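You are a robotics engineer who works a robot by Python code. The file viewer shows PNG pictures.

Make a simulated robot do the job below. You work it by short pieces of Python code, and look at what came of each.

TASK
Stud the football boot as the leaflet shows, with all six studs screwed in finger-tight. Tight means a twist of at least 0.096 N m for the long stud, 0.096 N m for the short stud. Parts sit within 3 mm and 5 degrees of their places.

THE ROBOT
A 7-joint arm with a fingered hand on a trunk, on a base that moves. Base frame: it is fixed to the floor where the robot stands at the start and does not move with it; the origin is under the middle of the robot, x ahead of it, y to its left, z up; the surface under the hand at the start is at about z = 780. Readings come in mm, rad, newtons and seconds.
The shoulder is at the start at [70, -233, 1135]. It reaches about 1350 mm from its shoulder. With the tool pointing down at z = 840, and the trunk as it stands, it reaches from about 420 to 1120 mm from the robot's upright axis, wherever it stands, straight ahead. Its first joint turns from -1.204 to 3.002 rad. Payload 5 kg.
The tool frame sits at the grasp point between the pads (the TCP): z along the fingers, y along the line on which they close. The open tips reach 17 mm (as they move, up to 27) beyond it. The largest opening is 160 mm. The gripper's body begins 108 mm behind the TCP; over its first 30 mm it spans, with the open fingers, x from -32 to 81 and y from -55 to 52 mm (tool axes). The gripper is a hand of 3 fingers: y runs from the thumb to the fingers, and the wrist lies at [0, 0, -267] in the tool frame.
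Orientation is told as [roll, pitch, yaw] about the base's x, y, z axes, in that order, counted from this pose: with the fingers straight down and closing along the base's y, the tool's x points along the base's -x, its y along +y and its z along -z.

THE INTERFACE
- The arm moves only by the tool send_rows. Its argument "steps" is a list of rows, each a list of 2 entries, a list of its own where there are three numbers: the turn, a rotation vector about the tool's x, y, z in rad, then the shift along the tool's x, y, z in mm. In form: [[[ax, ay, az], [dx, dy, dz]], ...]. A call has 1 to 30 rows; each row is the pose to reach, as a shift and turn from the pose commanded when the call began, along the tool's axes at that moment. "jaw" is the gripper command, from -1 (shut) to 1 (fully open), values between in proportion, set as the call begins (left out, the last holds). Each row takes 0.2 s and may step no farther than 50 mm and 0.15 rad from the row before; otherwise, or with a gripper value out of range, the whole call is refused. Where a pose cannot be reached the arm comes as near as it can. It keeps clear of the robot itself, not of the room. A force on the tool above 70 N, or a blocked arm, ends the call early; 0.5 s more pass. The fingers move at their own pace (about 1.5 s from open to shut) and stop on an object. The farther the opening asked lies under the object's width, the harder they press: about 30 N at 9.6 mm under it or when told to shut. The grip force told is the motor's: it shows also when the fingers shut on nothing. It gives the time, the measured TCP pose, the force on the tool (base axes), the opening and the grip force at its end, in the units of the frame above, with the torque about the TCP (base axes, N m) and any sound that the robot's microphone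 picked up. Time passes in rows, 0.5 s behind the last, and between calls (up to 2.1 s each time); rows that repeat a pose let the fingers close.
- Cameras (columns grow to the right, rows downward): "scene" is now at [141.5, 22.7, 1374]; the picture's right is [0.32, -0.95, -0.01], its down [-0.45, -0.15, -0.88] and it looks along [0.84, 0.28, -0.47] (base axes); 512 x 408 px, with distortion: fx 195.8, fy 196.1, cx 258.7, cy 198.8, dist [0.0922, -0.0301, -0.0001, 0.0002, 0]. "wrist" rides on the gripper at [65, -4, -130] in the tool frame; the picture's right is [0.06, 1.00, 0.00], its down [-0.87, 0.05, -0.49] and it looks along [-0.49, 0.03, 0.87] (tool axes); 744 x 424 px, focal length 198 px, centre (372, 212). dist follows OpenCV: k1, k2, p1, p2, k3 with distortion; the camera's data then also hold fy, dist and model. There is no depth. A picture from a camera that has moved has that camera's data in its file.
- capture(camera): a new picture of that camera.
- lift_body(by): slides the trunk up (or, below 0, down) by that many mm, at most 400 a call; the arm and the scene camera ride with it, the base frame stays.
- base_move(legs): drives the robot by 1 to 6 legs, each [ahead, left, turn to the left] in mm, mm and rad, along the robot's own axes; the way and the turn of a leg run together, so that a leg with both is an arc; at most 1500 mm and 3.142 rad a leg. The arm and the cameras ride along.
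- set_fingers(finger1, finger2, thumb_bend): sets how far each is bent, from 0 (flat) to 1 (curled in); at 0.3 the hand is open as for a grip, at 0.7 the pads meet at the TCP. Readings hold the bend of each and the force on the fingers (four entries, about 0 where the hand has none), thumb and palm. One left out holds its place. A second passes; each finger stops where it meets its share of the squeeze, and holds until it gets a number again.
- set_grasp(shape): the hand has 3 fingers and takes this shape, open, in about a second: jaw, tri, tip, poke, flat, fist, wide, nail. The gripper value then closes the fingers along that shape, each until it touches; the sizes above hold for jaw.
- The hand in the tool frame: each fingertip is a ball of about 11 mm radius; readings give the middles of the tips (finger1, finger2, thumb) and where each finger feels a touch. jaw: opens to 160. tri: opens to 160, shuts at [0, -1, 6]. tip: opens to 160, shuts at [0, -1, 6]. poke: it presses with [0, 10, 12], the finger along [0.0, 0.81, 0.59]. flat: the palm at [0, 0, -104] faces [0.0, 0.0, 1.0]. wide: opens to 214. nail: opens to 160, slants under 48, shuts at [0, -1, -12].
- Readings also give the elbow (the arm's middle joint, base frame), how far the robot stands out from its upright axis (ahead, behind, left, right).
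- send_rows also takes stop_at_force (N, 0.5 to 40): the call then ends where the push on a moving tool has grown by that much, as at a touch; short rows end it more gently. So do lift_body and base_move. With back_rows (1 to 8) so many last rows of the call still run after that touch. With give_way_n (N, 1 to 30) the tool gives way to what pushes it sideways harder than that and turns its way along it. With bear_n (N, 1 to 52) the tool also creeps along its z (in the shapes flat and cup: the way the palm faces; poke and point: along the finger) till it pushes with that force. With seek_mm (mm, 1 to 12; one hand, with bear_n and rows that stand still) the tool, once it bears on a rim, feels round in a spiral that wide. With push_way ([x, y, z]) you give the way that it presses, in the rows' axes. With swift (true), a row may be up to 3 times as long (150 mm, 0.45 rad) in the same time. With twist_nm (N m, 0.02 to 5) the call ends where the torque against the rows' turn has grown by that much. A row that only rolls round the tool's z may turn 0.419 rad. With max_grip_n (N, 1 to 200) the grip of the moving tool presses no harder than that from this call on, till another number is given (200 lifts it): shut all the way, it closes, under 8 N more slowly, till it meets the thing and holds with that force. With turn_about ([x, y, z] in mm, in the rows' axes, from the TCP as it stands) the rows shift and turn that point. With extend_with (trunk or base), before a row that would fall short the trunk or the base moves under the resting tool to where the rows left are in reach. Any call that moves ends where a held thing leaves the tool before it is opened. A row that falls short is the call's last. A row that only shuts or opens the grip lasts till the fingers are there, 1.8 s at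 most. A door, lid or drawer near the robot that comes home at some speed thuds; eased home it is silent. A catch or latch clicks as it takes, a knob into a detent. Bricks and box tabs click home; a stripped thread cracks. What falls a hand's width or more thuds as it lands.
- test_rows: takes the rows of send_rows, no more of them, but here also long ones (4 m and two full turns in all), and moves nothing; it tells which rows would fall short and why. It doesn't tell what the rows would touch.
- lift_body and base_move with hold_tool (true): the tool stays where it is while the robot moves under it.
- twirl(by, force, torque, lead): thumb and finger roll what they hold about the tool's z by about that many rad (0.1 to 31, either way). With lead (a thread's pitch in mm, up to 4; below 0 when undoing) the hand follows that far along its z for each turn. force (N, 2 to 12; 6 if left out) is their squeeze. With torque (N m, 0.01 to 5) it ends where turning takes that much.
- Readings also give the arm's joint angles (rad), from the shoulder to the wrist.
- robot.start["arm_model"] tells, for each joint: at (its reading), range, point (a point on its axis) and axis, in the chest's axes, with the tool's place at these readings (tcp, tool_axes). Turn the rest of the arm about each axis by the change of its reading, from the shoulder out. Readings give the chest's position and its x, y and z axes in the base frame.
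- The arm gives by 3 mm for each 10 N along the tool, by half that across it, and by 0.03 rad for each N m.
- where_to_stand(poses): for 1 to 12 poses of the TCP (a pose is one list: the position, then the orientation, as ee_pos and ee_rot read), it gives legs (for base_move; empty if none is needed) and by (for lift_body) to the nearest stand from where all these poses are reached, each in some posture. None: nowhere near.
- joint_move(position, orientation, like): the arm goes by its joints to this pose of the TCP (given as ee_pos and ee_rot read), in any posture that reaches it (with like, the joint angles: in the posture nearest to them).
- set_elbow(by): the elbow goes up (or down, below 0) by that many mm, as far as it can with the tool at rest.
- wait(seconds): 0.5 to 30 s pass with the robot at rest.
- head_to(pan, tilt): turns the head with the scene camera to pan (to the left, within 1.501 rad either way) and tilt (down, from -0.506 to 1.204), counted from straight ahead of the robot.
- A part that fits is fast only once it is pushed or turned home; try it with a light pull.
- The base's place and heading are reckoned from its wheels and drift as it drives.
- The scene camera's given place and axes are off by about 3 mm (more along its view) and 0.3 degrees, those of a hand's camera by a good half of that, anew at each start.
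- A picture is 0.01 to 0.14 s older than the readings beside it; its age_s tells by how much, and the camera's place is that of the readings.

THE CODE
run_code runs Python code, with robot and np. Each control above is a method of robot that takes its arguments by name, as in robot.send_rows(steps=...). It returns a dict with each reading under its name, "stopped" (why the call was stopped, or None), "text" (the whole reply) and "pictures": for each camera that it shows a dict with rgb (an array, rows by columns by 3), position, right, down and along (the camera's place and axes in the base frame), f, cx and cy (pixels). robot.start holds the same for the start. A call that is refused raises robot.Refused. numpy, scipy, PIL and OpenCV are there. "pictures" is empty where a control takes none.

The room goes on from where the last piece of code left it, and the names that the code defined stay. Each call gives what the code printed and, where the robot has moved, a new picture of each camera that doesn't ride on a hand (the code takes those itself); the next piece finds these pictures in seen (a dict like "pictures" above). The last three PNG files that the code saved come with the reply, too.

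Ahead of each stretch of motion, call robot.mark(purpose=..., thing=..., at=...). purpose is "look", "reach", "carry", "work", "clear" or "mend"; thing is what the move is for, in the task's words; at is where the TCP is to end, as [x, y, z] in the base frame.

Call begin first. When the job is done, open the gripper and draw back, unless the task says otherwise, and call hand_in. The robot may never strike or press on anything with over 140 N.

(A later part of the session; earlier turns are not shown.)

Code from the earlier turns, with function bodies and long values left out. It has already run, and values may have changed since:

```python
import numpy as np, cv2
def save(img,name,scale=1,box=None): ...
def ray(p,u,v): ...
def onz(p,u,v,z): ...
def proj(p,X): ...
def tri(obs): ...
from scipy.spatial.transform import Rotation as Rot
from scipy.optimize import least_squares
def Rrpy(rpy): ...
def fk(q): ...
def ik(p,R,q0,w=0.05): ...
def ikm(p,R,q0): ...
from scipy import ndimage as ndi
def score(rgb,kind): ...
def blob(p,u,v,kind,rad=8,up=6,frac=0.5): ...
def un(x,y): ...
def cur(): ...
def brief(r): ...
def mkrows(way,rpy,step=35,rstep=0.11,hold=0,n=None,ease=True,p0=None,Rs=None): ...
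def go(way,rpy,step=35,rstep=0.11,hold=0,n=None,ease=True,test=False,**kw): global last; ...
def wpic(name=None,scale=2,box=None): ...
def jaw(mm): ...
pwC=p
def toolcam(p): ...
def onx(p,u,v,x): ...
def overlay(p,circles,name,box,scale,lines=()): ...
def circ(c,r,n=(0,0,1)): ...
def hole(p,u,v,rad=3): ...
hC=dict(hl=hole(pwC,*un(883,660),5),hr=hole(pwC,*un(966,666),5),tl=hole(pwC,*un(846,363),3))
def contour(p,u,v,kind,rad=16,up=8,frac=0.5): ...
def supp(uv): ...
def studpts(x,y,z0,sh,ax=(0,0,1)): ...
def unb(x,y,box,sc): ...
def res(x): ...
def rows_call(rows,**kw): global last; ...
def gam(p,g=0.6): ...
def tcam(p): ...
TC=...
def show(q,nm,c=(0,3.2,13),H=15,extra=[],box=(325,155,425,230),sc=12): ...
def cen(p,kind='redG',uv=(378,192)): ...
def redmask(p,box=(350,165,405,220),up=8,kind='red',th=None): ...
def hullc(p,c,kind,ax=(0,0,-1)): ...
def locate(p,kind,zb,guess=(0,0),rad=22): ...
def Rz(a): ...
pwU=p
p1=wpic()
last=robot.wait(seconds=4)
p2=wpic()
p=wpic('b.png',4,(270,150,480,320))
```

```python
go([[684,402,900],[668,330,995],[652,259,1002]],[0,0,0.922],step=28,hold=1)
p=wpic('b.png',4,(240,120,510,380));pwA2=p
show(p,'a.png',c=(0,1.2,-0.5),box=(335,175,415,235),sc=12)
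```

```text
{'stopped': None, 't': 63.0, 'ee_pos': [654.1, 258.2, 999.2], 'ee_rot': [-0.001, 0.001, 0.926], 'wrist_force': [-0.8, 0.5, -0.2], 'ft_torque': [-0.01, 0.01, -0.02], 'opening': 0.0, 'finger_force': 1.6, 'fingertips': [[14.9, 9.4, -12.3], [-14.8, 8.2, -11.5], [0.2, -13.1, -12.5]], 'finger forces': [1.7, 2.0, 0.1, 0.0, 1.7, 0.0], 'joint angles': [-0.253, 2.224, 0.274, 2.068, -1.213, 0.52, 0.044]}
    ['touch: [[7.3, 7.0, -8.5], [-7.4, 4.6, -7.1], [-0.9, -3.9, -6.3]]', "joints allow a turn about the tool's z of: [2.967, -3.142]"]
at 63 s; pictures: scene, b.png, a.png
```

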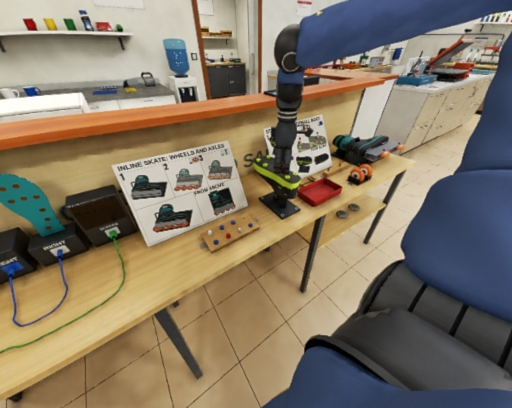

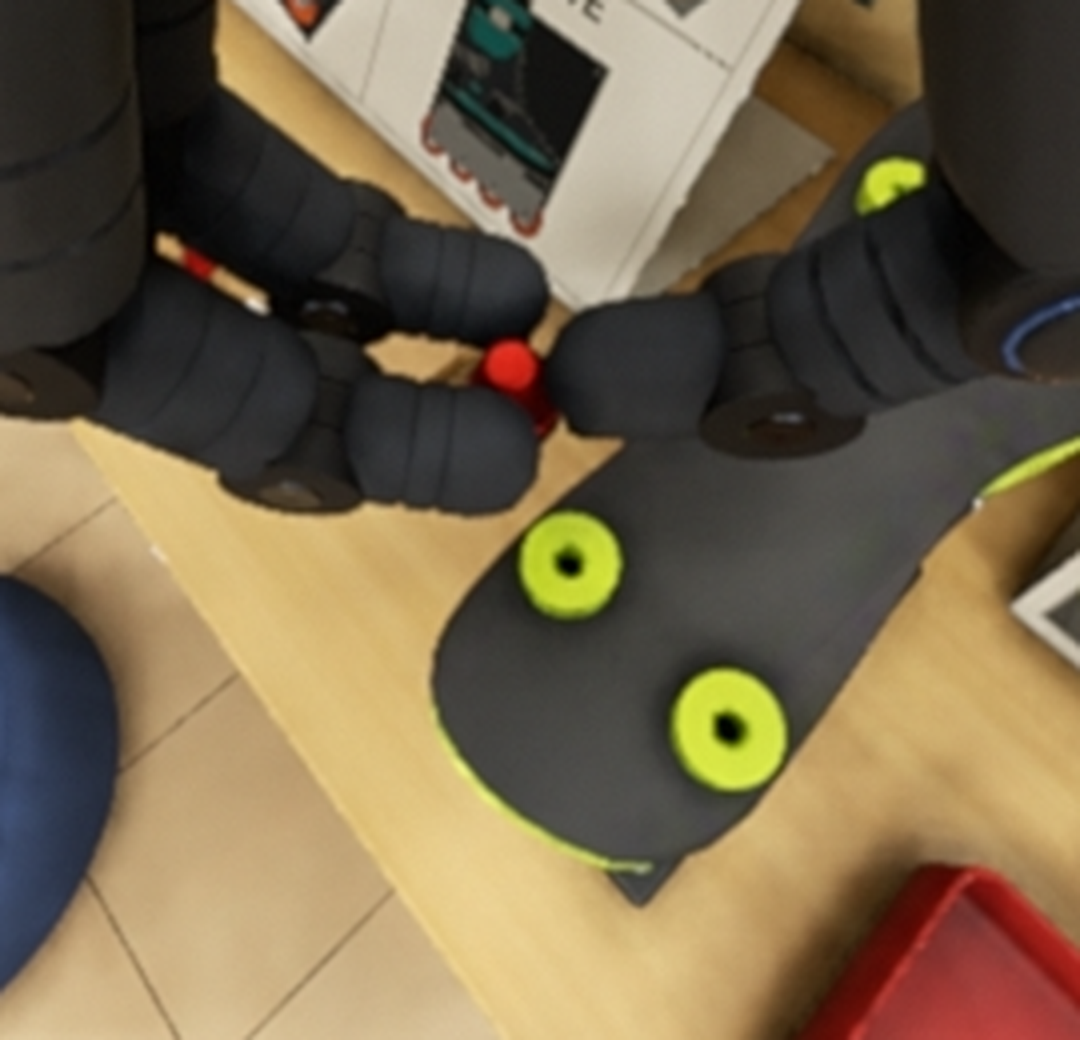

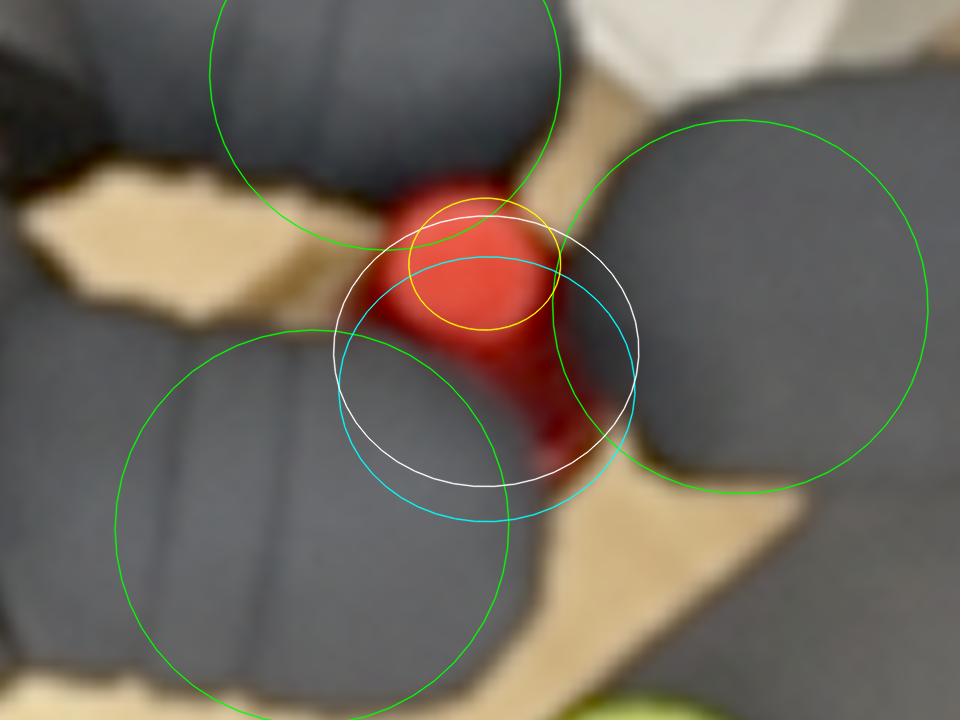

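```python
def bosscontour(p,u,v,rad=22):
    return contour(p,u,v+0,'lime',rad=rad)
def fitboss(p,uv,z,cam=TC,r=None):
    cn=contour(p,*uv,'lime',rad=24)
    P=np.array([onz(cam,a,b,z) for a,b in cn[::4]])[:,:2]
    f=least_squares(lambda x:np.linalg.norm(P-x[:2],axis=1)-x[2],np.r_[P.mean(0),11],loss='soft_l1',f_scale=0.2)
    return f.x
hl=hole(pwA2,*unb(570,563,(240,120),4),5);hr=hole(pwA2,*unb(730,728,(240,120),4),5)
for z in (28,30,32,34):
    a_,b_=onz(TC,*hl,z),onz(TC,*hr,z)
    print(z,a_,b_,np.linalg.norm(a_-b_),fitboss(pwA2,hl,z),fitboss(pwA2,hr,z))
def basecam(p,pos=None,rpy=None):
    R=Rrpy(p['ee_rot'] if rpy is None else rpy)
    Rc=np.stack([p['right'],p['down'],p['along']],1)@np.linalg.inv(np.stack([TC['right'],TC['down'],TC['along']],1))
    R=Rot.from_matrix(np.stack([R,Rc])).mean().as_matrix()
    e=(p['ee_pos']+p['position']-Rc@TC['position'])/2 if pos is None else np.array(pos)
    q=dict(TC);q['position']=e+R@TC['position']
    for k in('right','down','along'): q[k]=R@TC[k]
    q['e']=e;q['R']=R
    return q
print(basecam(pwA2)['e'],basecam(pwC)['e'])
print(tri([(basecam(pwA2),*hl),(basecam(pwC),*hC['hl'])]),tri([(basecam(pwA2),*hr),(basecam(pwC),*hC['hr'])]))
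for z in (966,968,970):
    print(z,onz(basecam(pwC),*hC['hl'],z),np.linalg.norm(onz(basecam(pwC),*hC['hl'],z)-onz(basecam(pwC),*hC['hr'],z)))
save(np.rot90(gam(pwA2,0.5)['rgb'],2),'a.png',24,(348,198,390,238))
save(np.rot90(gam(pwU,0.5)['rgb'],2),'b.png',24,(348,198,390,238))
```

```text
28 [21.54 -9.24 28.  ] [ 49.67 -39.23  28.  ] 41.11411118625858 [21.12 -9.35 10.3 ] [ 49.51 -39.39  10.13]
30 [20.99 -9.3  30.  ] [ 49.47 -39.68  30.  ] 41.63454297342641 [20.56 -9.41 10.43] [ 49.31 -39.83  10.26]
32 [20.44 -9.37 32.  ] [ 49.28 -40.12  32.  ] 42.154974760594236 [20.   -9.48 10.56] [ 49.12 -40.28  10.39]
34 [19.89 -9.43 34.  ] [ 49.08 -40.56  34.  ] 42.675406547762066 [19.45 -9.54 10.69] [ 48.92 -40.72  10.52]
[653.92 257.67 999.53] [ 699.46  320.07 1075.88]
(array([647.51, 235.15, 971.12]), [0.8807651258099511, 0.8807651258098823]) (array([654.3 , 194.68, 971.97]), [0.9507715883179291, 0.950771588317786])
966 [646.89 233.92 966.  ] 42.171888844295026
968 [646.8  234.51 968.  ] 41.82043017794183
970 [646.71 235.1  970.  ] 41.46897151158857
at 63 s; pictures: a.png, b.png
```

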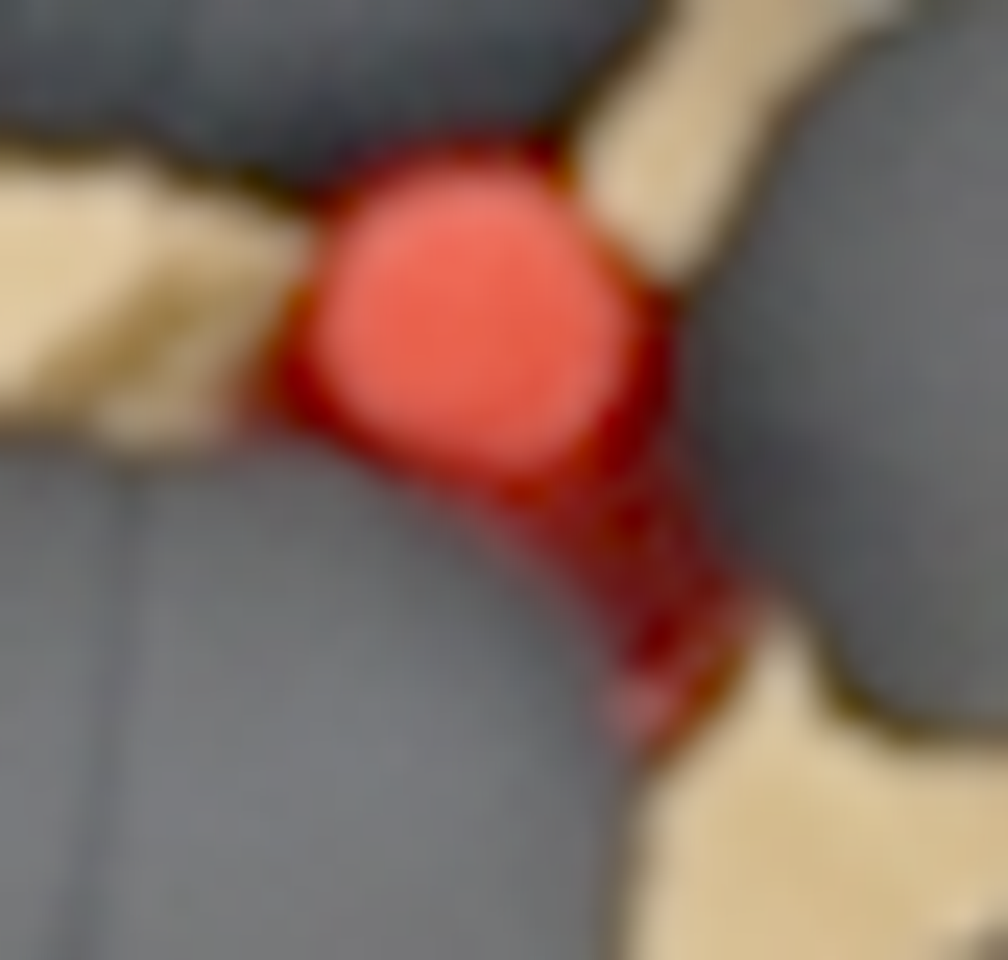

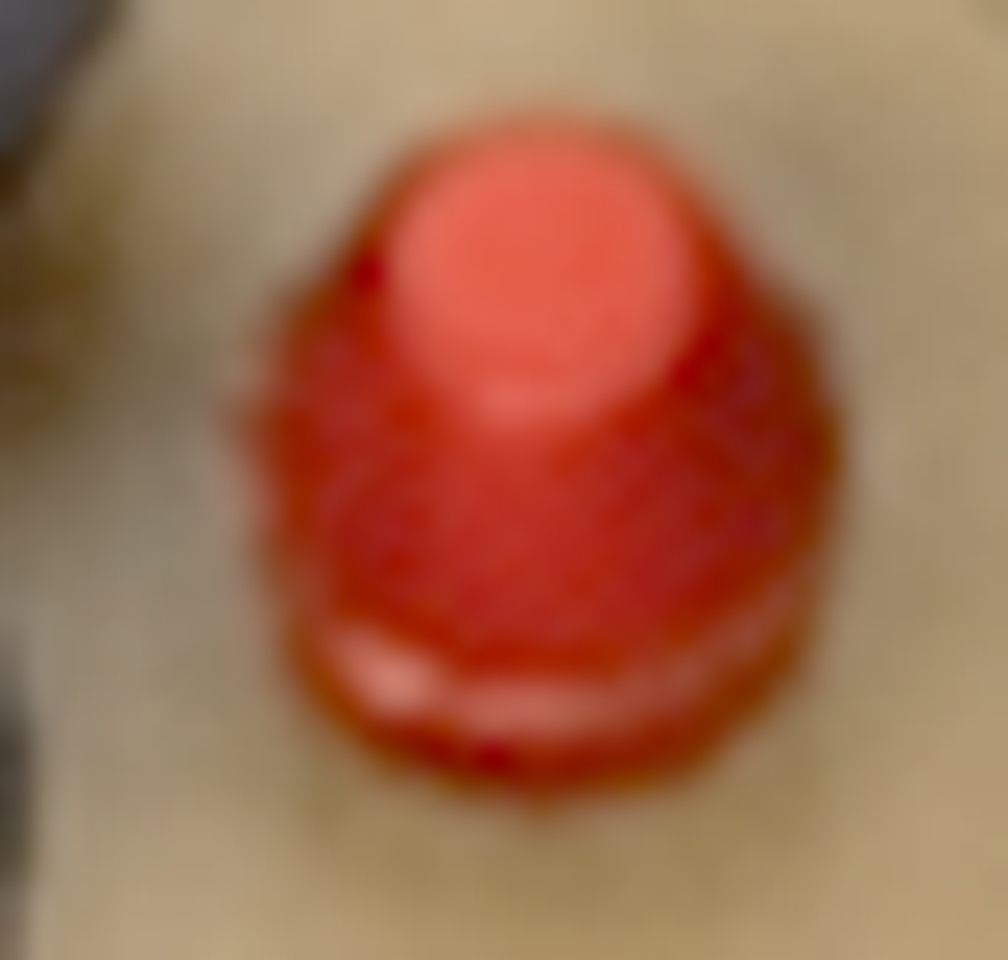

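```python
def line(d,n,rv=(0,0,0),hold=1):
    out=[]
    for i in range(1,n+1):
        t=i/n;s=0.5*t+0.5*(0.5-0.5*np.cos(np.pi*t));out.append([(np.array(rv,float)*s).tolist(),(np.array(d,float)*s).tolist()])
    return out+[out[-1]]*hold
rows_call(line([20.1,-12.1,14],4))
p=wpic('b.png',5,(280,150,490,330));pwA3=p
g=proj(TC,[49.3-20.1,-39.7+12.1,15.5])[0];hr3=hole(p,*g,5)
for z in (14,15.5,17): print(z,onz(TC,*hr3,z),fitboss(p,hr3,z))
for z in (28,29.5,31): print(z,onz(TC,*hr,z)-onz(TC,*hl,z),fitboss(pwA2,hr,z))
```

```text
{'stopped': None, 't': 64.2, 'ee_pos': [648.7, 235.8, 989.2], 'ee_rot': [-0.001, 0.001, 0.926], 'wrist_force': [-1.0, 0.4, -0.4], 'ft_torque': [-0.02, -0.02, 0.02], 'opening': 0.0, 'finger_force': 2.0, 'fingertips': [[14.9, 9.4, -12.3], [-14.8, 8.2, -11.5], [0.2, -13.1, -12.5]], 'finger forces': [1.7, 1.9, 0.0, 0.0, 1.6, 0.0], 'joint angles': [-0.229, 2.192, 0.229, 2.065, -1.223, 0.496, 0.003]}
    ['touch: [[6.3, 7.1, -8.0], [-8.0, 5.0, -7.0], [-0.9, -3.7, -6.0]]', "joints allow a turn about the tool's z of: [2.967, -3.142]"]
14 [ 29.42 -28.04  14.  ] [ 28.88 -28.29  10.02]
15.5 [ 29.05 -28.28  15.5 ] [ 28.5  -28.54  10.13]
17 [ 28.68 -28.53  17.  ] [ 28.13 -28.79  10.23]
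28 [ 28.12 -29.99   0.  ] [ 49.51 -39.39  10.13]
29.5 [ 28.39 -30.28   0.  ] [ 49.36 -39.72  10.23]
31 [ 28.66 -30.56   0.  ] [ 49.21 -40.05  10.33]
at 64 s; pictures: scene, b.png
```

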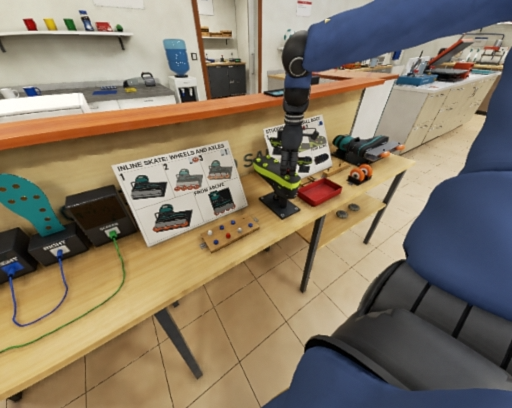

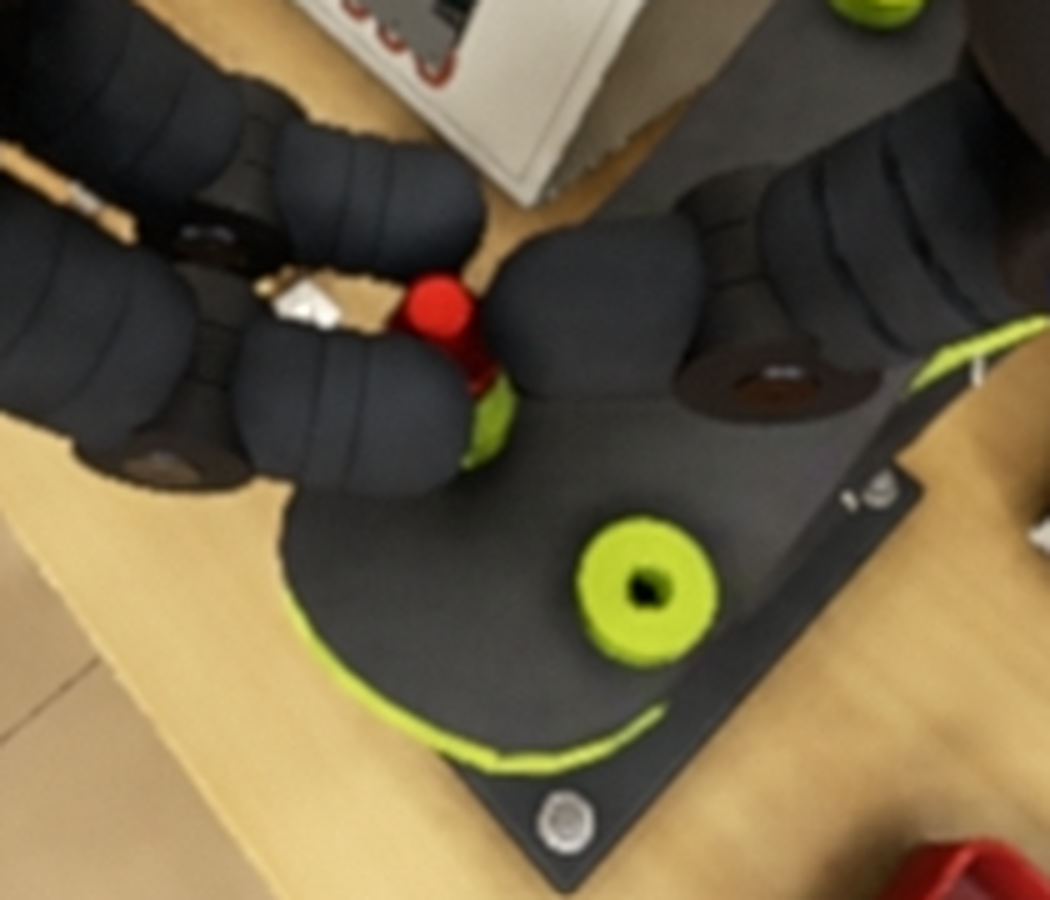

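```python
rows=[[[0,0,0],[-0.6,-1.1,z]] for z in [1.5,3,4,5,6,7,8,9,10,11,12,13,14,15]]
rows_call(rows,stop_at_force=1.5)
p=wpic('b.png',5,(280,150,490,330));pwA4=p
g=proj(TC,[29,-27.5,last['ee_pos'][2]-971])[0];hr4=hole(p,*g,5)
for z in (2,4,6,8,10): print(z,onz(TC,*hr4,z),fitboss(p,hr4,z))
save(np.rot90(gam(p,0.5)['rgb'],2),'a.png',24,(348,198,390,238))
```

```text
{'stopped': "stopped in row 9: the force on the tool changed by as much as was asked; the commanded pose now lies on the row's line, as far along as the tool got", 't': 66.6, 'ee_pos': [651.1, 234.9, 979.1], 'ee_rot': [-0.001, 0.003, 0.926], 'wrist_force': [2.7, 1.6, 0.8], 'ft_torque': [-0.01, -0.03, 0.0], 'opening': 0.0, 'finger_force': 1.8, 'fingertips': [[15.3, 8.1, -12.2], [-14.8, 8.2, -11.5], [0.2, -13.1, -12.5]], 'finger forces': [1.6, 3.6, 0.1, 0.1, 2.7, 0.0], 'joint angles': [-0.241, 2.187, 0.227, 2.066, -1.215, 0.482, 0.007]}
    ['touch: [[7.0, 6.3, -8.5], [-7.8, 4.6, -5.0], [-0.9, -5.4, -4.4]]', "joints allow a turn about the tool's z of: [2.967, -3.142]", "stopped in row 9: the force on the tool changed by as much as was asked; the commanded pose now lies on the row's line, as far along as the tool got"]
2 [ 31.36 -26.34   2.  ] [ 30.87 -26.47   9.81]
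4 [ 30.85 -26.67   4.  ] [ 30.35 -26.81   9.96]
6 [ 30.34 -27.01   6.  ] [ 29.84 -27.14  10.1 ]
8 [ 29.83 -27.34   8.  ] [ 29.32 -27.48  10.25]
10 [ 29.32 -27.68  10.  ] [ 28.8  -27.82  10.4 ]
at 67 s; pictures: scene, b.png, a.png
```

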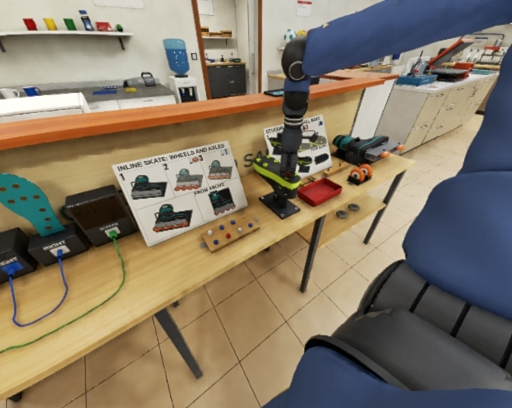

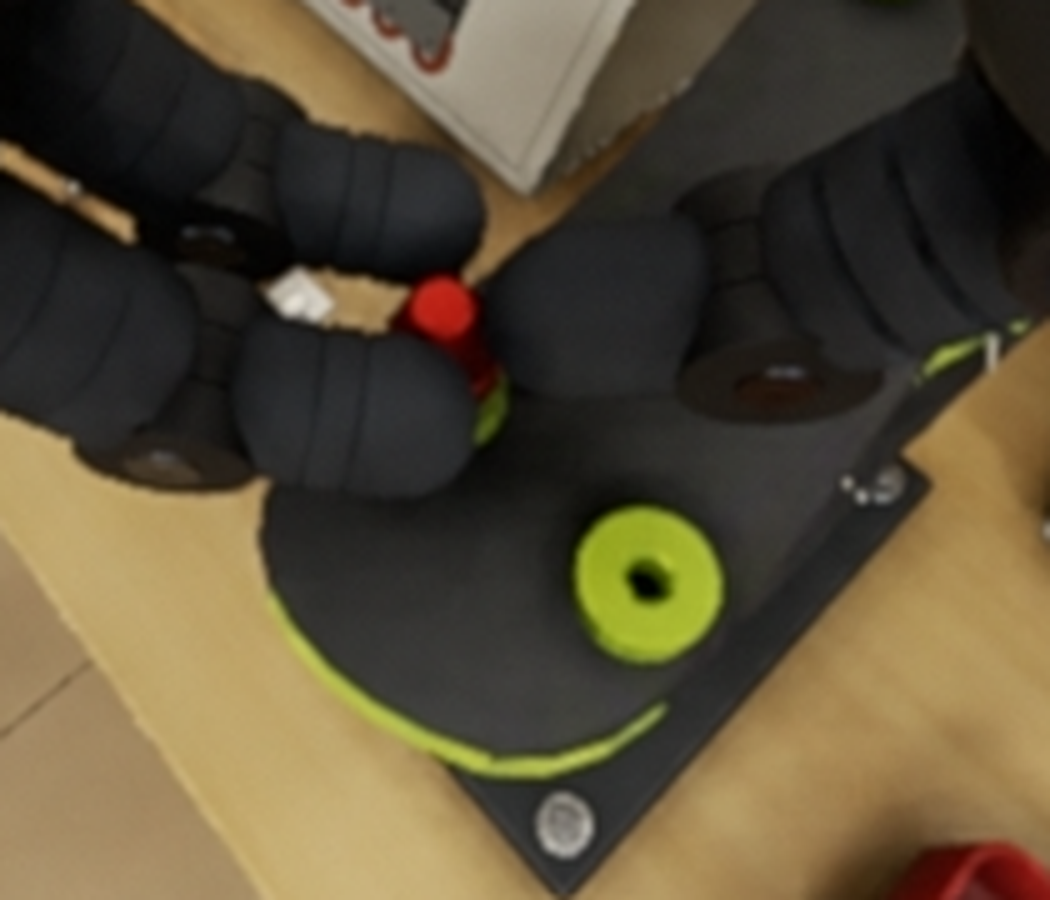

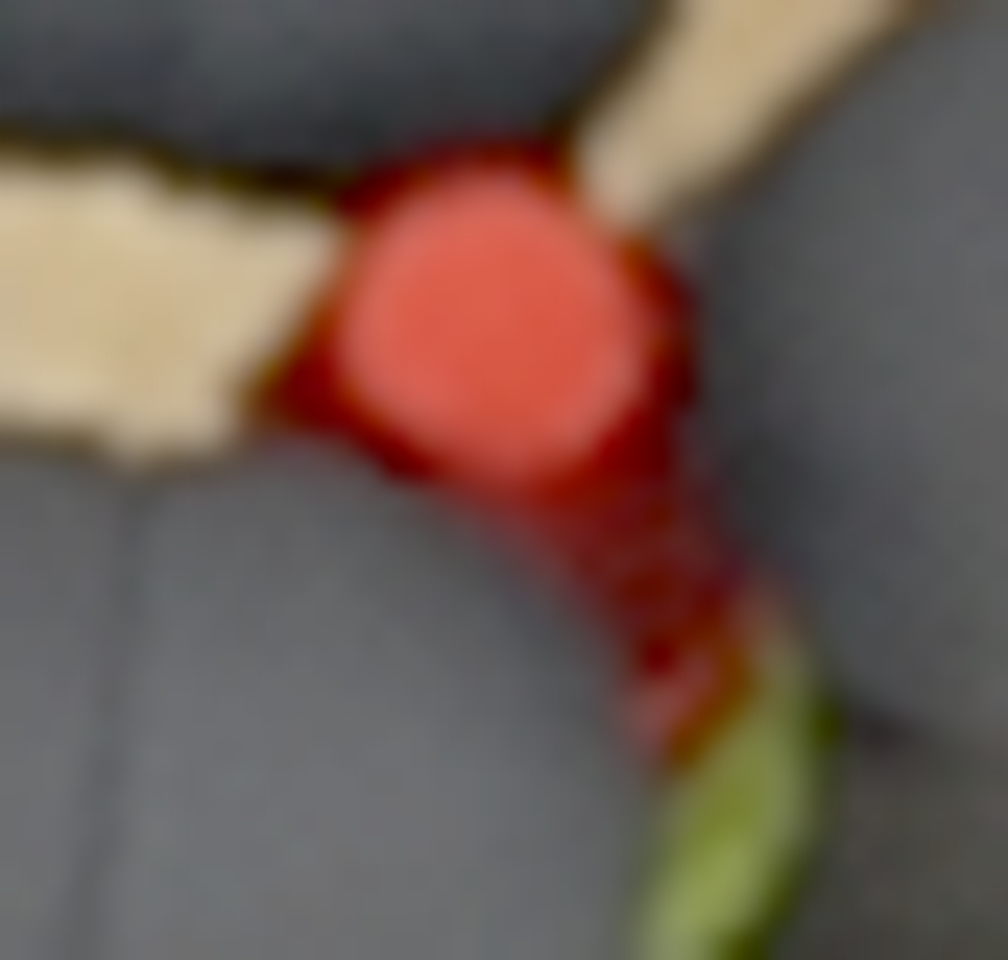

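```python
def ftool(r=None,mean=False):
    r=r or last;R=Rrpy(r['ee_rot']);F=np.array(r.get('mean force') if mean and r.get('mean force') is not None else r['wrist_force'])
    return R.T@F
robot.mark(purpose="work",thing="long stud (red): seat its pin in the left heel socket",at=[650,235,978])
rows_call([[[0,0,0],[-0.6,-0.25,0]]]*6,bear_n=2)
print(ftool(),ftool(mean=True))
p=wpic('b.png',5,(280,150,490,330));pwA5=p
hr5=hole(p,*hr4,5)
for z in (2,4,6,8): print(z,onz(TC,*hr5,z),fitboss(p,hr5,z))
save(np.rot90(gam(p,0.5)['rgb'],2),'a.png',24,(348,198,390,238))
```

```text
{'stopped': None, 't': 67.9, 'ee_pos': [651.2, 234.9, 978.8], 'ee_rot': [-0.001, 0.003, 0.926], 'wrist_force': [1.4, -0.1, 2.8], 'ft_torque': [-0.02, 0.03, 0.02], 'opening': 0.0, 'finger_force': 1.8, 'fingertips': [[15.3, 8.1, -12.2], [-14.8, 8.2, -11.5], [0.2, -13.1, -12.5]], 'finger forces': [2.2, 3.8, 0.1, 0.1, 3.6, 0.0], 'joint angles': [-0.241, 2.187, 0.227, 2.065, -1.213, 0.482, 0.007]}
    ['mean force: [1.11, 0.59, 2.22]', 'touch: [[7.2, 5.8, -8.3], [-7.8, 4.9, -5.3], [-0.8, -4.6, -3.8]]', "joints allow a turn about the tool's z of: [2.967, -3.142]"]
[-0.75 -1.18 -2.8 ] [-1.13 -0.53 -2.22]
2 [ 31.34 -26.21   2.  ] [ 30.79 -26.41   9.81]
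4 [ 30.83 -26.54   4.  ] [ 30.27 -26.75   9.95]
6 [ 30.32 -26.88   6.  ] [ 29.75 -27.08  10.1 ]
8 [ 29.81 -27.21   8.  ] [ 29.23 -27.42  10.25]
at 68 s; pictures: scene, b.png, a.png
```

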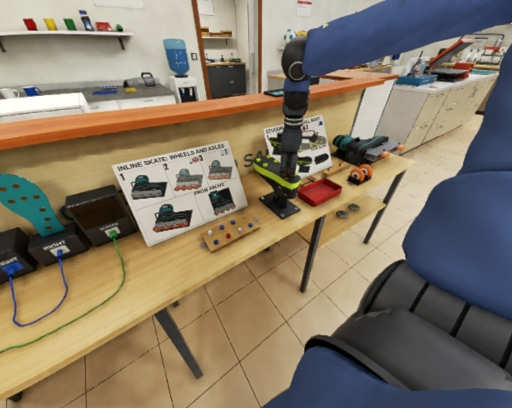

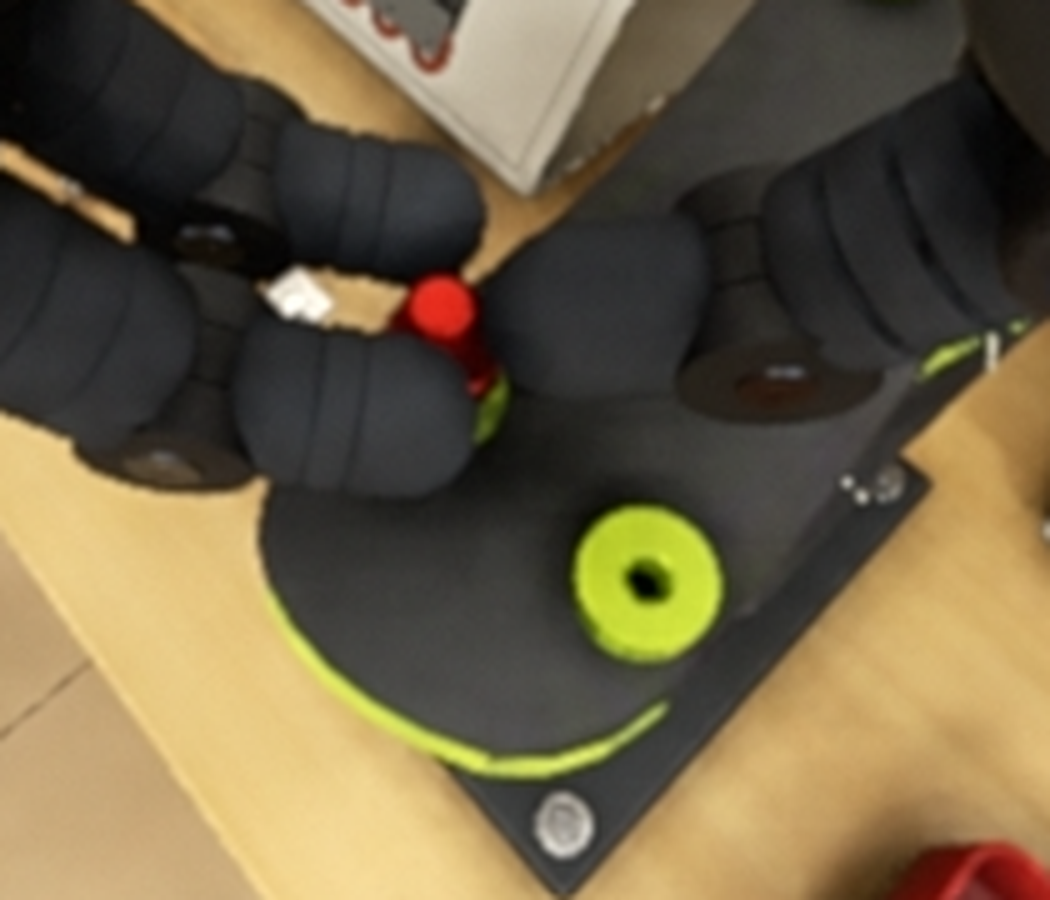

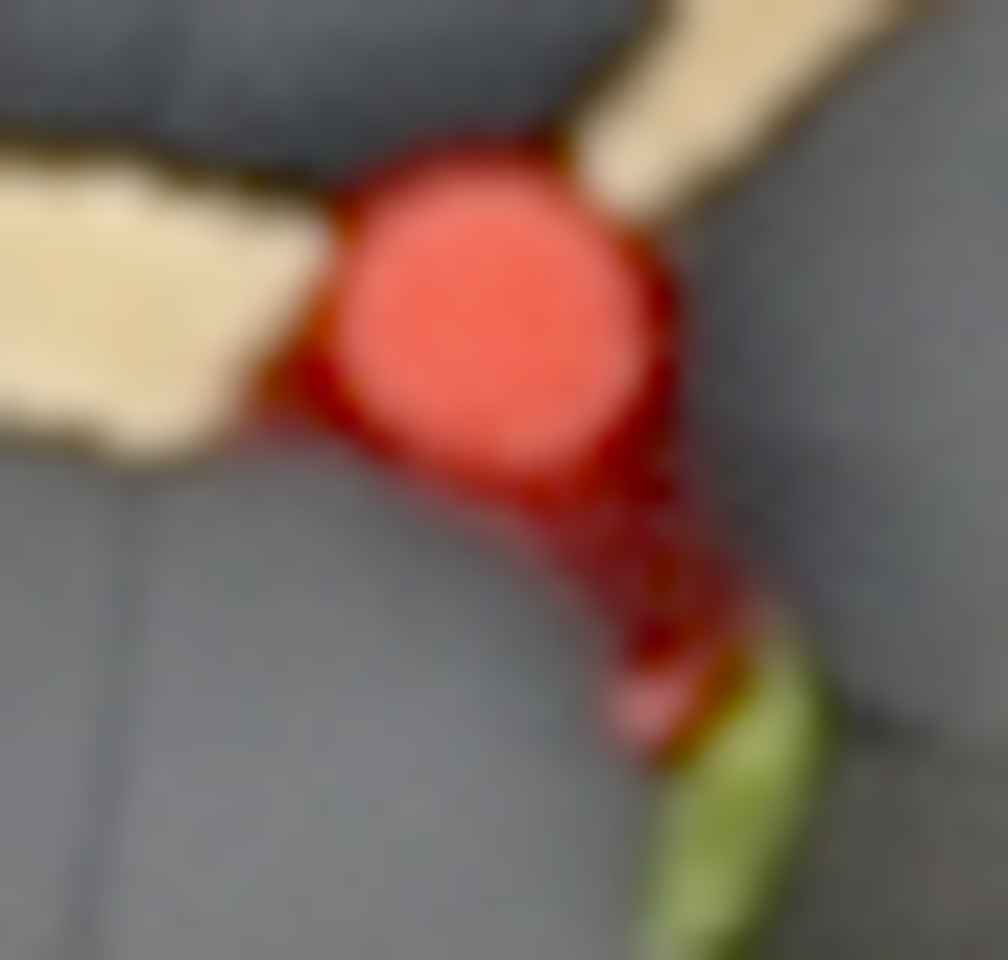

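```python
robot.mark(purpose="work",thing="long stud (red): screw it into the left heel socket",at=[650,235,978])
rows=[[[0,0,a],[0,0,0]] for a in np.arange(1,11)*0.28]
try:
    rows_call(rows,bear_n=2,turn_about=[0.1,2.8,0],twist_nm=0.08)
except robot.Refused as e:
    print('refused',e)
    rows=[[[0,0,a],[0,0,0]] for a in np.arange(1,20)*0.147]
    rows_call(rows,bear_n=2,turn_about=[0.1,2.8,0],twist_nm=0.08)
print(ftool())
p=wpic('b.png',3,(200,80,560,400));pwA6=p
save(np.rot90(gam(p,0.5)['rgb'],2),'a.png',24,(348,198,390,238))
```

```text
{'stopped': None, 't': 70.6, 'ee_pos': [645.9, 239.3, 980.6], 'ee_rot': [-0.003, -0.005, -1.879], 'wrist_force': [-2.5, 2.4, 1.6], 'ft_torque': [0.03, 0.03, 0.04], 'opening': 0.0, 'finger_force': 2.3, 'fingertips': [[15.1, 7.4, -11.5], [-15.3, 8.0, -12.0], [-0.2, -13.9, -12.8]], 'finger forces': [3.5, 1.3, 0.0, 0.1, 3.9, 0.0], 'joint angles': [-0.293, 2.093, 0.368, 2.07, -1.351, 0.442, 2.8]}
    ['touch: [[6.2, 4.3, -8.0], [-6.6, 4.7, -8.3], [-1.2, -5.0, -4.0]]', "joints allow a turn about the tool's z of: [0.175, -5.934]"]
[ 1.52 -3.12 -1.6 ]
at 71 s; pictures: scene, b.png, a.png
```

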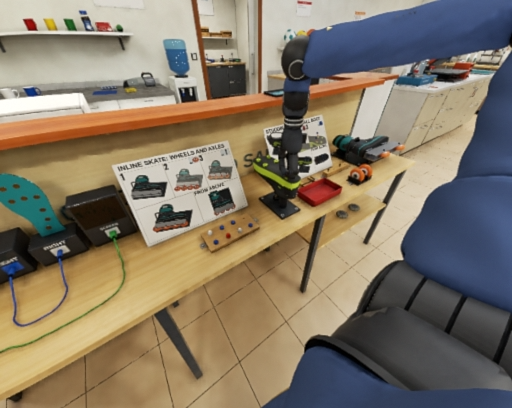

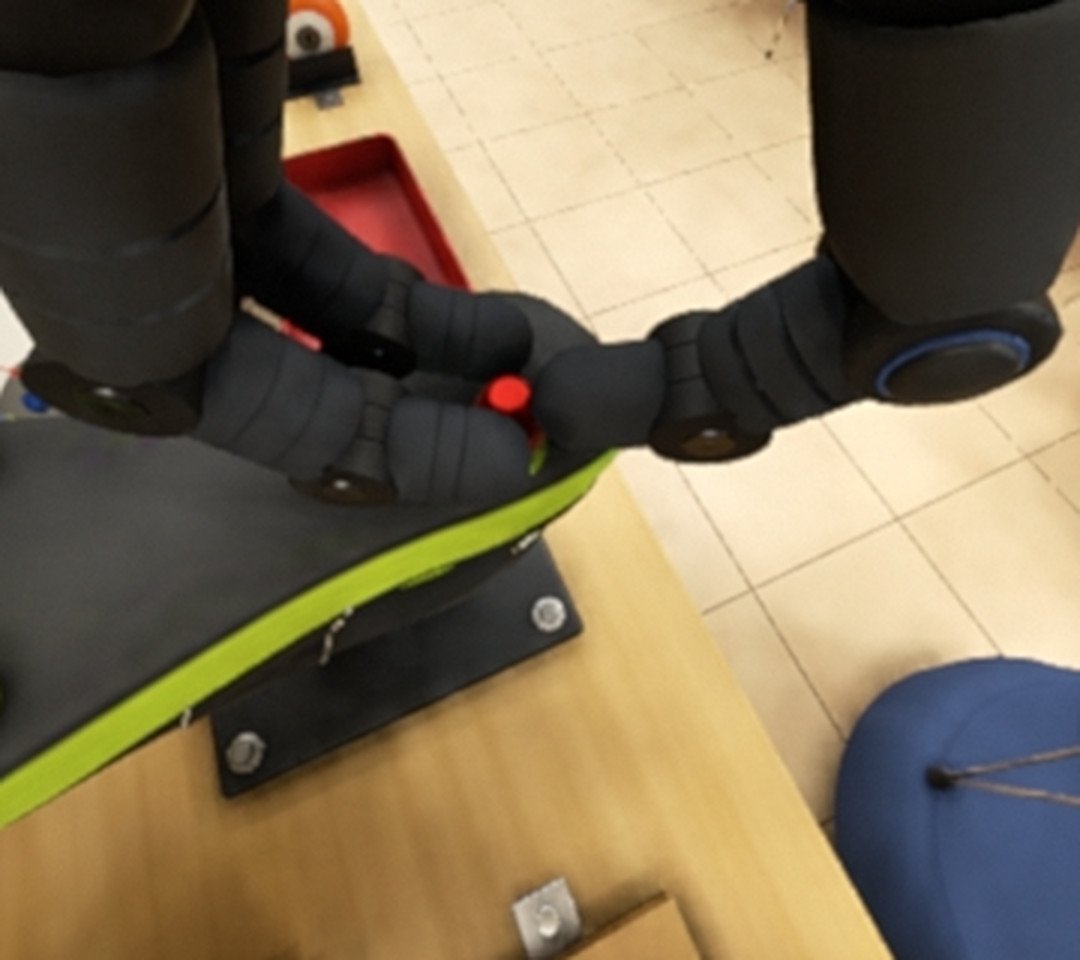

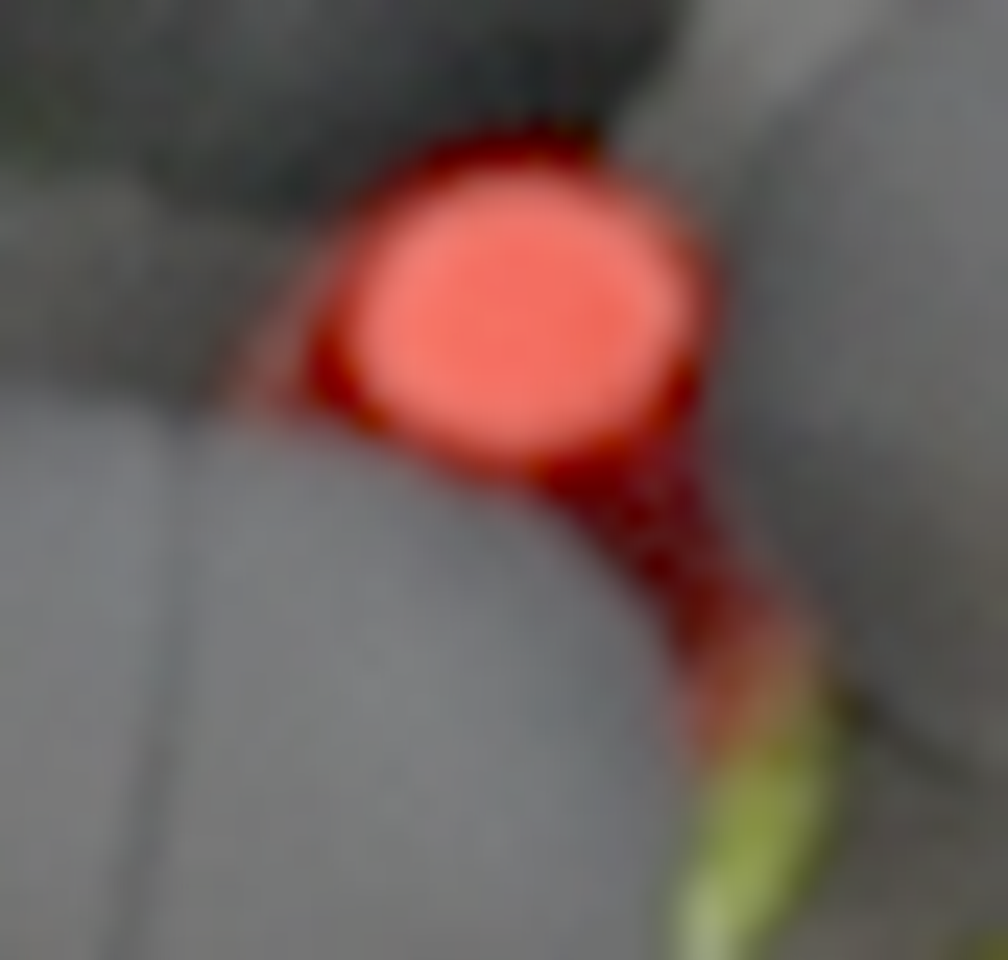

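```python
last=robot.twirl(by=6.28,force=4,torque=0.12,lead=1.0);brief(last)
p=wpic('b.png',3,(200,80,560,400));pwA7=p
save(np.rot90(gam(p,0.5)['rgb'],2),'a.png',14,(330,185,410,255))
```

```text
{'stopped': 'the grip shut on nothing', 't': 109.8, 'ee_pos': [649.4, 235.7, 985.2], 'ee_rot': [0.006, -0.01, 1.425], 'wrist_force': [1.7, 1.1, -0.3], 'ft_torque': [-0.01, 0.01, -0.02], 'opening': 0.0, 'finger_force': 3.0, 'fingertips': [[14.3, 7.0, -13.2], [-14.9, 3.9, -13.8], [-0.4, -13.1, -14.2]], 'finger forces': [0.1, 1.1, 0.1, 0.1, 1.9, 0.0], 'joint angles': [-0.194, 2.307, 0.079, 2.075, -1.033, 0.543, -0.464]}
    ['mean force: [3.07, -0.25, 0.29]', 'touch: [-, [-7.4, 2.8, -7.2], [-0.8, -6.0, -2.1]]', 'fingers rolled: 6.109', 'strokes: 3', 'stopped: the grip shut on nothing']
at 110 s; pictures: scene, b.png, a.png
```

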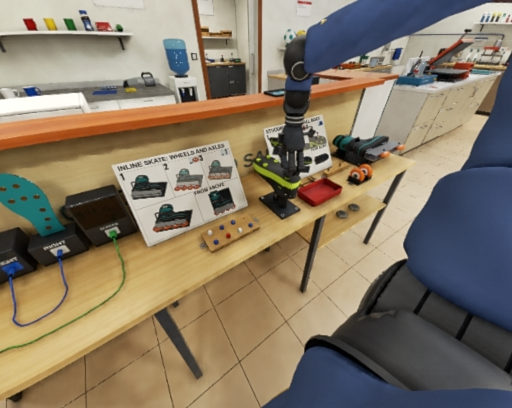

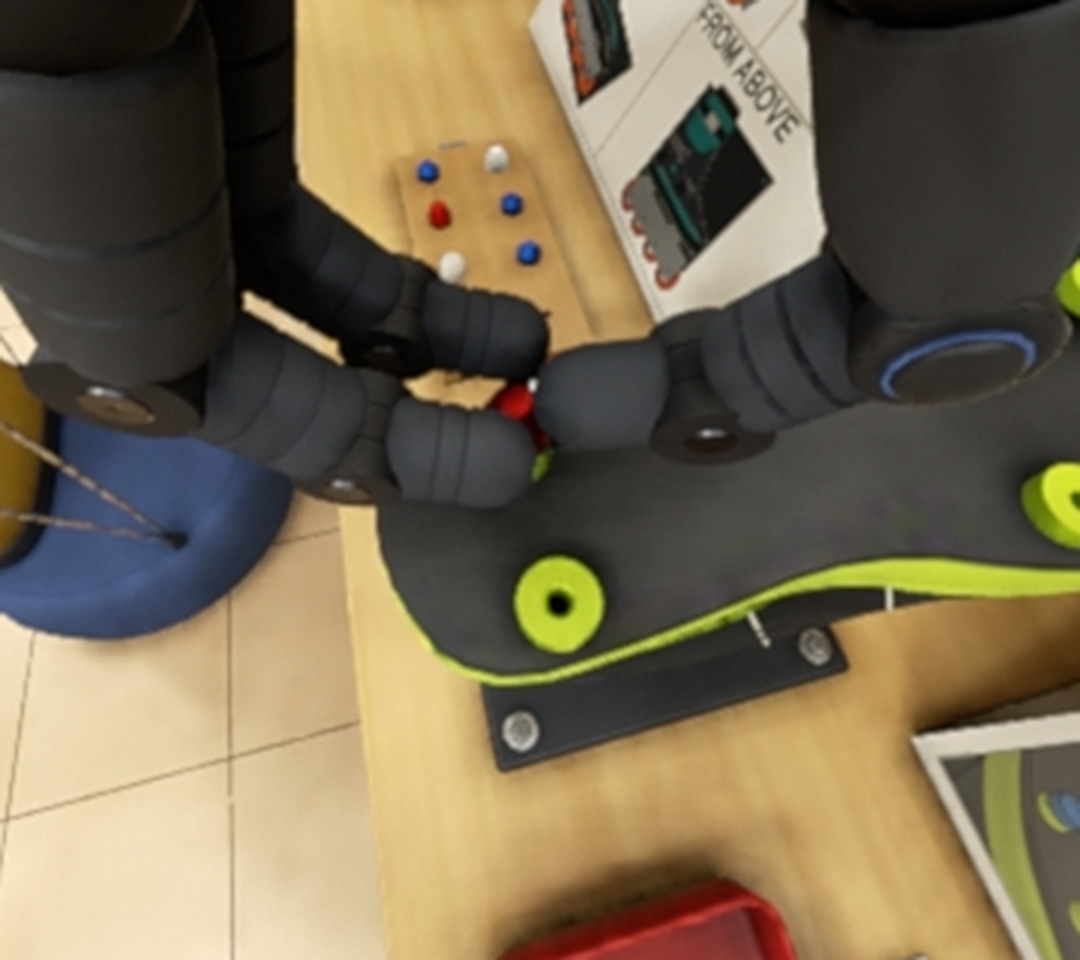

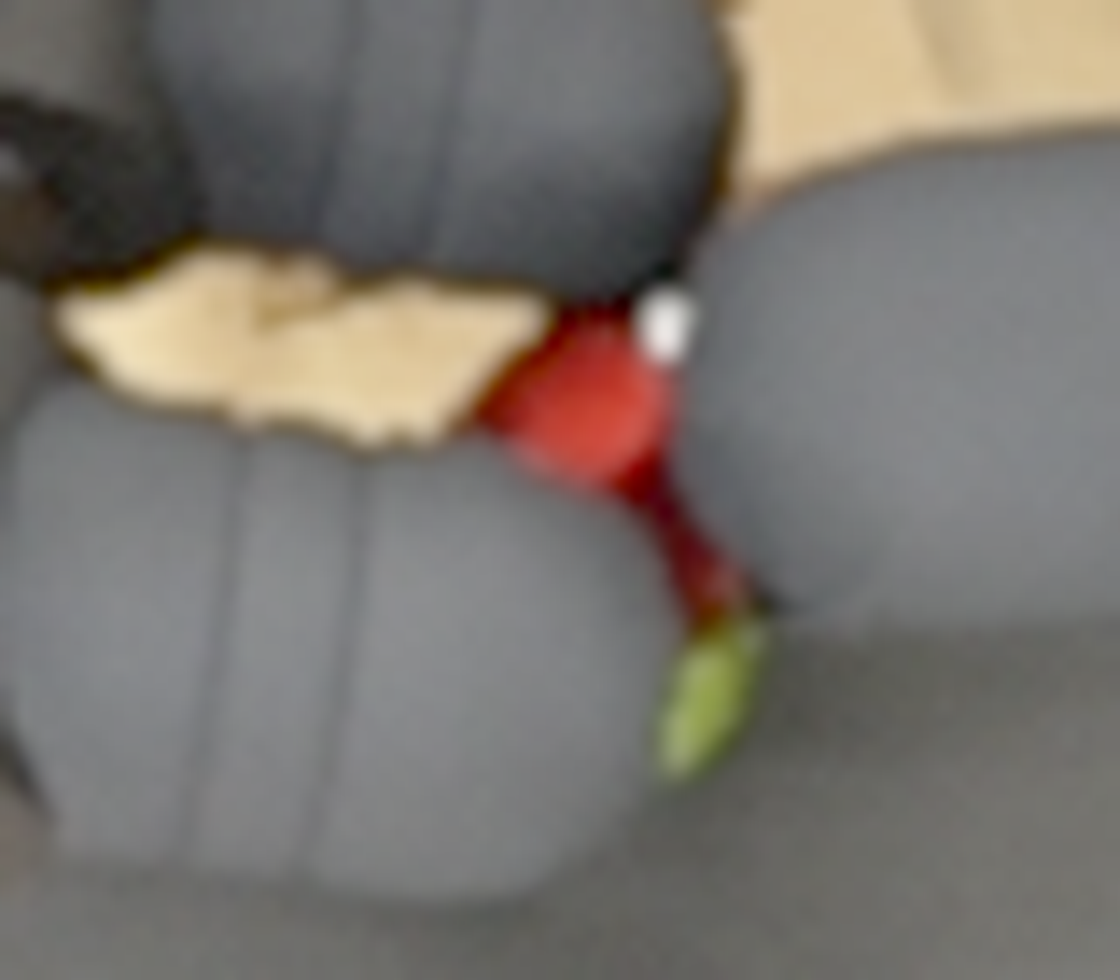

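```python
RB=10.23
def sockz(p,uv,z0):
    uv=hole(p,*uv,5)
    r0=fitboss(p,uv,z0)[2]; z=(z0+130)*RB/r0-130
    b=fitboss(p,uv,z); h=onz(TC,*uv,z)
    return np.r_[(b[:2]+h[:2])/2,z]
def topcen(p,uv,kind='r',rad=9):
    a=p['rgb'].astype(float);s=a[...,0] if kind=='r' else a[...,2]
    up=8;u0,v0=int(uv[0])-rad,int(uv[1])-rad
    c=cv2.resize(s[v0:v0+2*rad+1,u0:u0+2*rad+1],None,fx=up,fy=up,interpolation=cv2.INTER_CUBIC)
    k=cv2.resize(score(p['rgb'],'red' if kind=='r' else 'blue')[v0:v0+2*rad+1,u0:u0+2*rad+1],None,fx=up,fy=up,interpolation=cv2.INTER_CUBIC)
    i,j=int((uv[1]-v0+.5)*up),int((uv[0]-u0+.5)*up)
    m=(c>0.72*c[i-8:i+8,j-8:j+8].mean())&(k>80);m=ndi.binary_opening(m,iterations=6);l,n=ndi.label(m);yy,xx=np.nonzero(l==l[i,j])
    return np.array([(xx.mean()+.5)/up-.5+u0,(yy.mean()+.5)/up-.5+v0]),2*np.sqrt(len(xx)/np.pi)/up
HLHR=np.array([647.3-654.0,234.8-193.8]);HLHR*=41.6/np.linalg.norm(HLHR)
def b2t(v,yaw): return (Rrpy([0,0,yaw]).T@np.r_[v[:2],0])[:2]
print('check',b2t(HLHR,0.924))
def gap(p,hruv,topuv,z0):
    s=sockz(p,hruv,z0);c=s[:2]+b2t(HLHR,p['ee_rot'][2])
    t=onx(TC,*topuv,c[0]);print('hr',s,'hl',c,'top',t,'height over boss',s[2]-t[2])
gap(pwA5,hr5,unb(492,318,(348,198),24),8)
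gap(pwA7,unb(559,603,(200,80),3),unb(592,408,(330,185),14),13)
```

```text
check [-28.72  30.1 ]
hr [ 29.59 -27.27   7.73] hl [0.81 2.77] top [  0.81   2.57 -15.24] height over boss 22.968569611951025
hr [ 39.38 -12.09  12.75] hl [-0.26  0.51] top [-0.26  0.14 -9.54] height over boss 22.290919486255106
at 110 s; pictures: none, as the robot has not moved
```

```python
def rollrows(theta,shift=(0,0,0),step=0.41,lead_in=0):
    n=int(np.ceil(abs(theta)/step));sh=list(map(float,shift))
    return [[[0,0,theta*i/n],sh] for i in range(1,n+1)]
# stud axis now at (-0.26,0.3) in the tool frame; wanted at (0,1.5)
sh=[-0.3,-1.2,9.0]
rows=[[[0,0,0],[0,0,0]],[[0,0,0],[-0.15,-0.6,4.5]],[[0,0,0],sh]]+rollrows(-2.25,sh)
rows+= [rows[-1]]
rows_call(rows,jaw=jaw(24),max_grip_n=8,turn_about=[0,1.5,0])
p=wpic('b.png',3,(200,80,560,400));pwA8=p
show(p,'a.png',c=(0,1.5,-3.2),box=(315,160,435,250),sc=10,extra=[(circ([0,1.5,3.75],RB),(255,0,255))])
print(locate(p,'r',-3.2))
```

```text
{'stopped': None, 't': 113.1, 'ee_pos': [648.1, 236.9, 973.5], 'ee_rot': [-0.01, 0.001, -2.604], 'wrist_force': [0.0, -0.6, -0.3], 'ft_torque': [0.0, -0.02, -0.01], 'opening': 24.4, 'finger_force': 0.0, 'fingertips': [[15.4, 21.1, -12.1], [-15.2, 22.8, -11.7], [-0.6, -23.2, -12.9]], 'finger forces': [0.0, 0.1, 0.0, 0.1, 0.1, 0.0], 'joint angles': [-0.199, 2.477, -0.087, 2.098, -0.766, 0.576, -2.648]}
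    ["joints allow a turn about the tool's z of: [5.76, -0.349]"]
(array([-0.36, -0.93]), array([ 1.01, -1.23,  4.09, -3.75]))
at 113 s; pictures: scene, b.png, a.png
```

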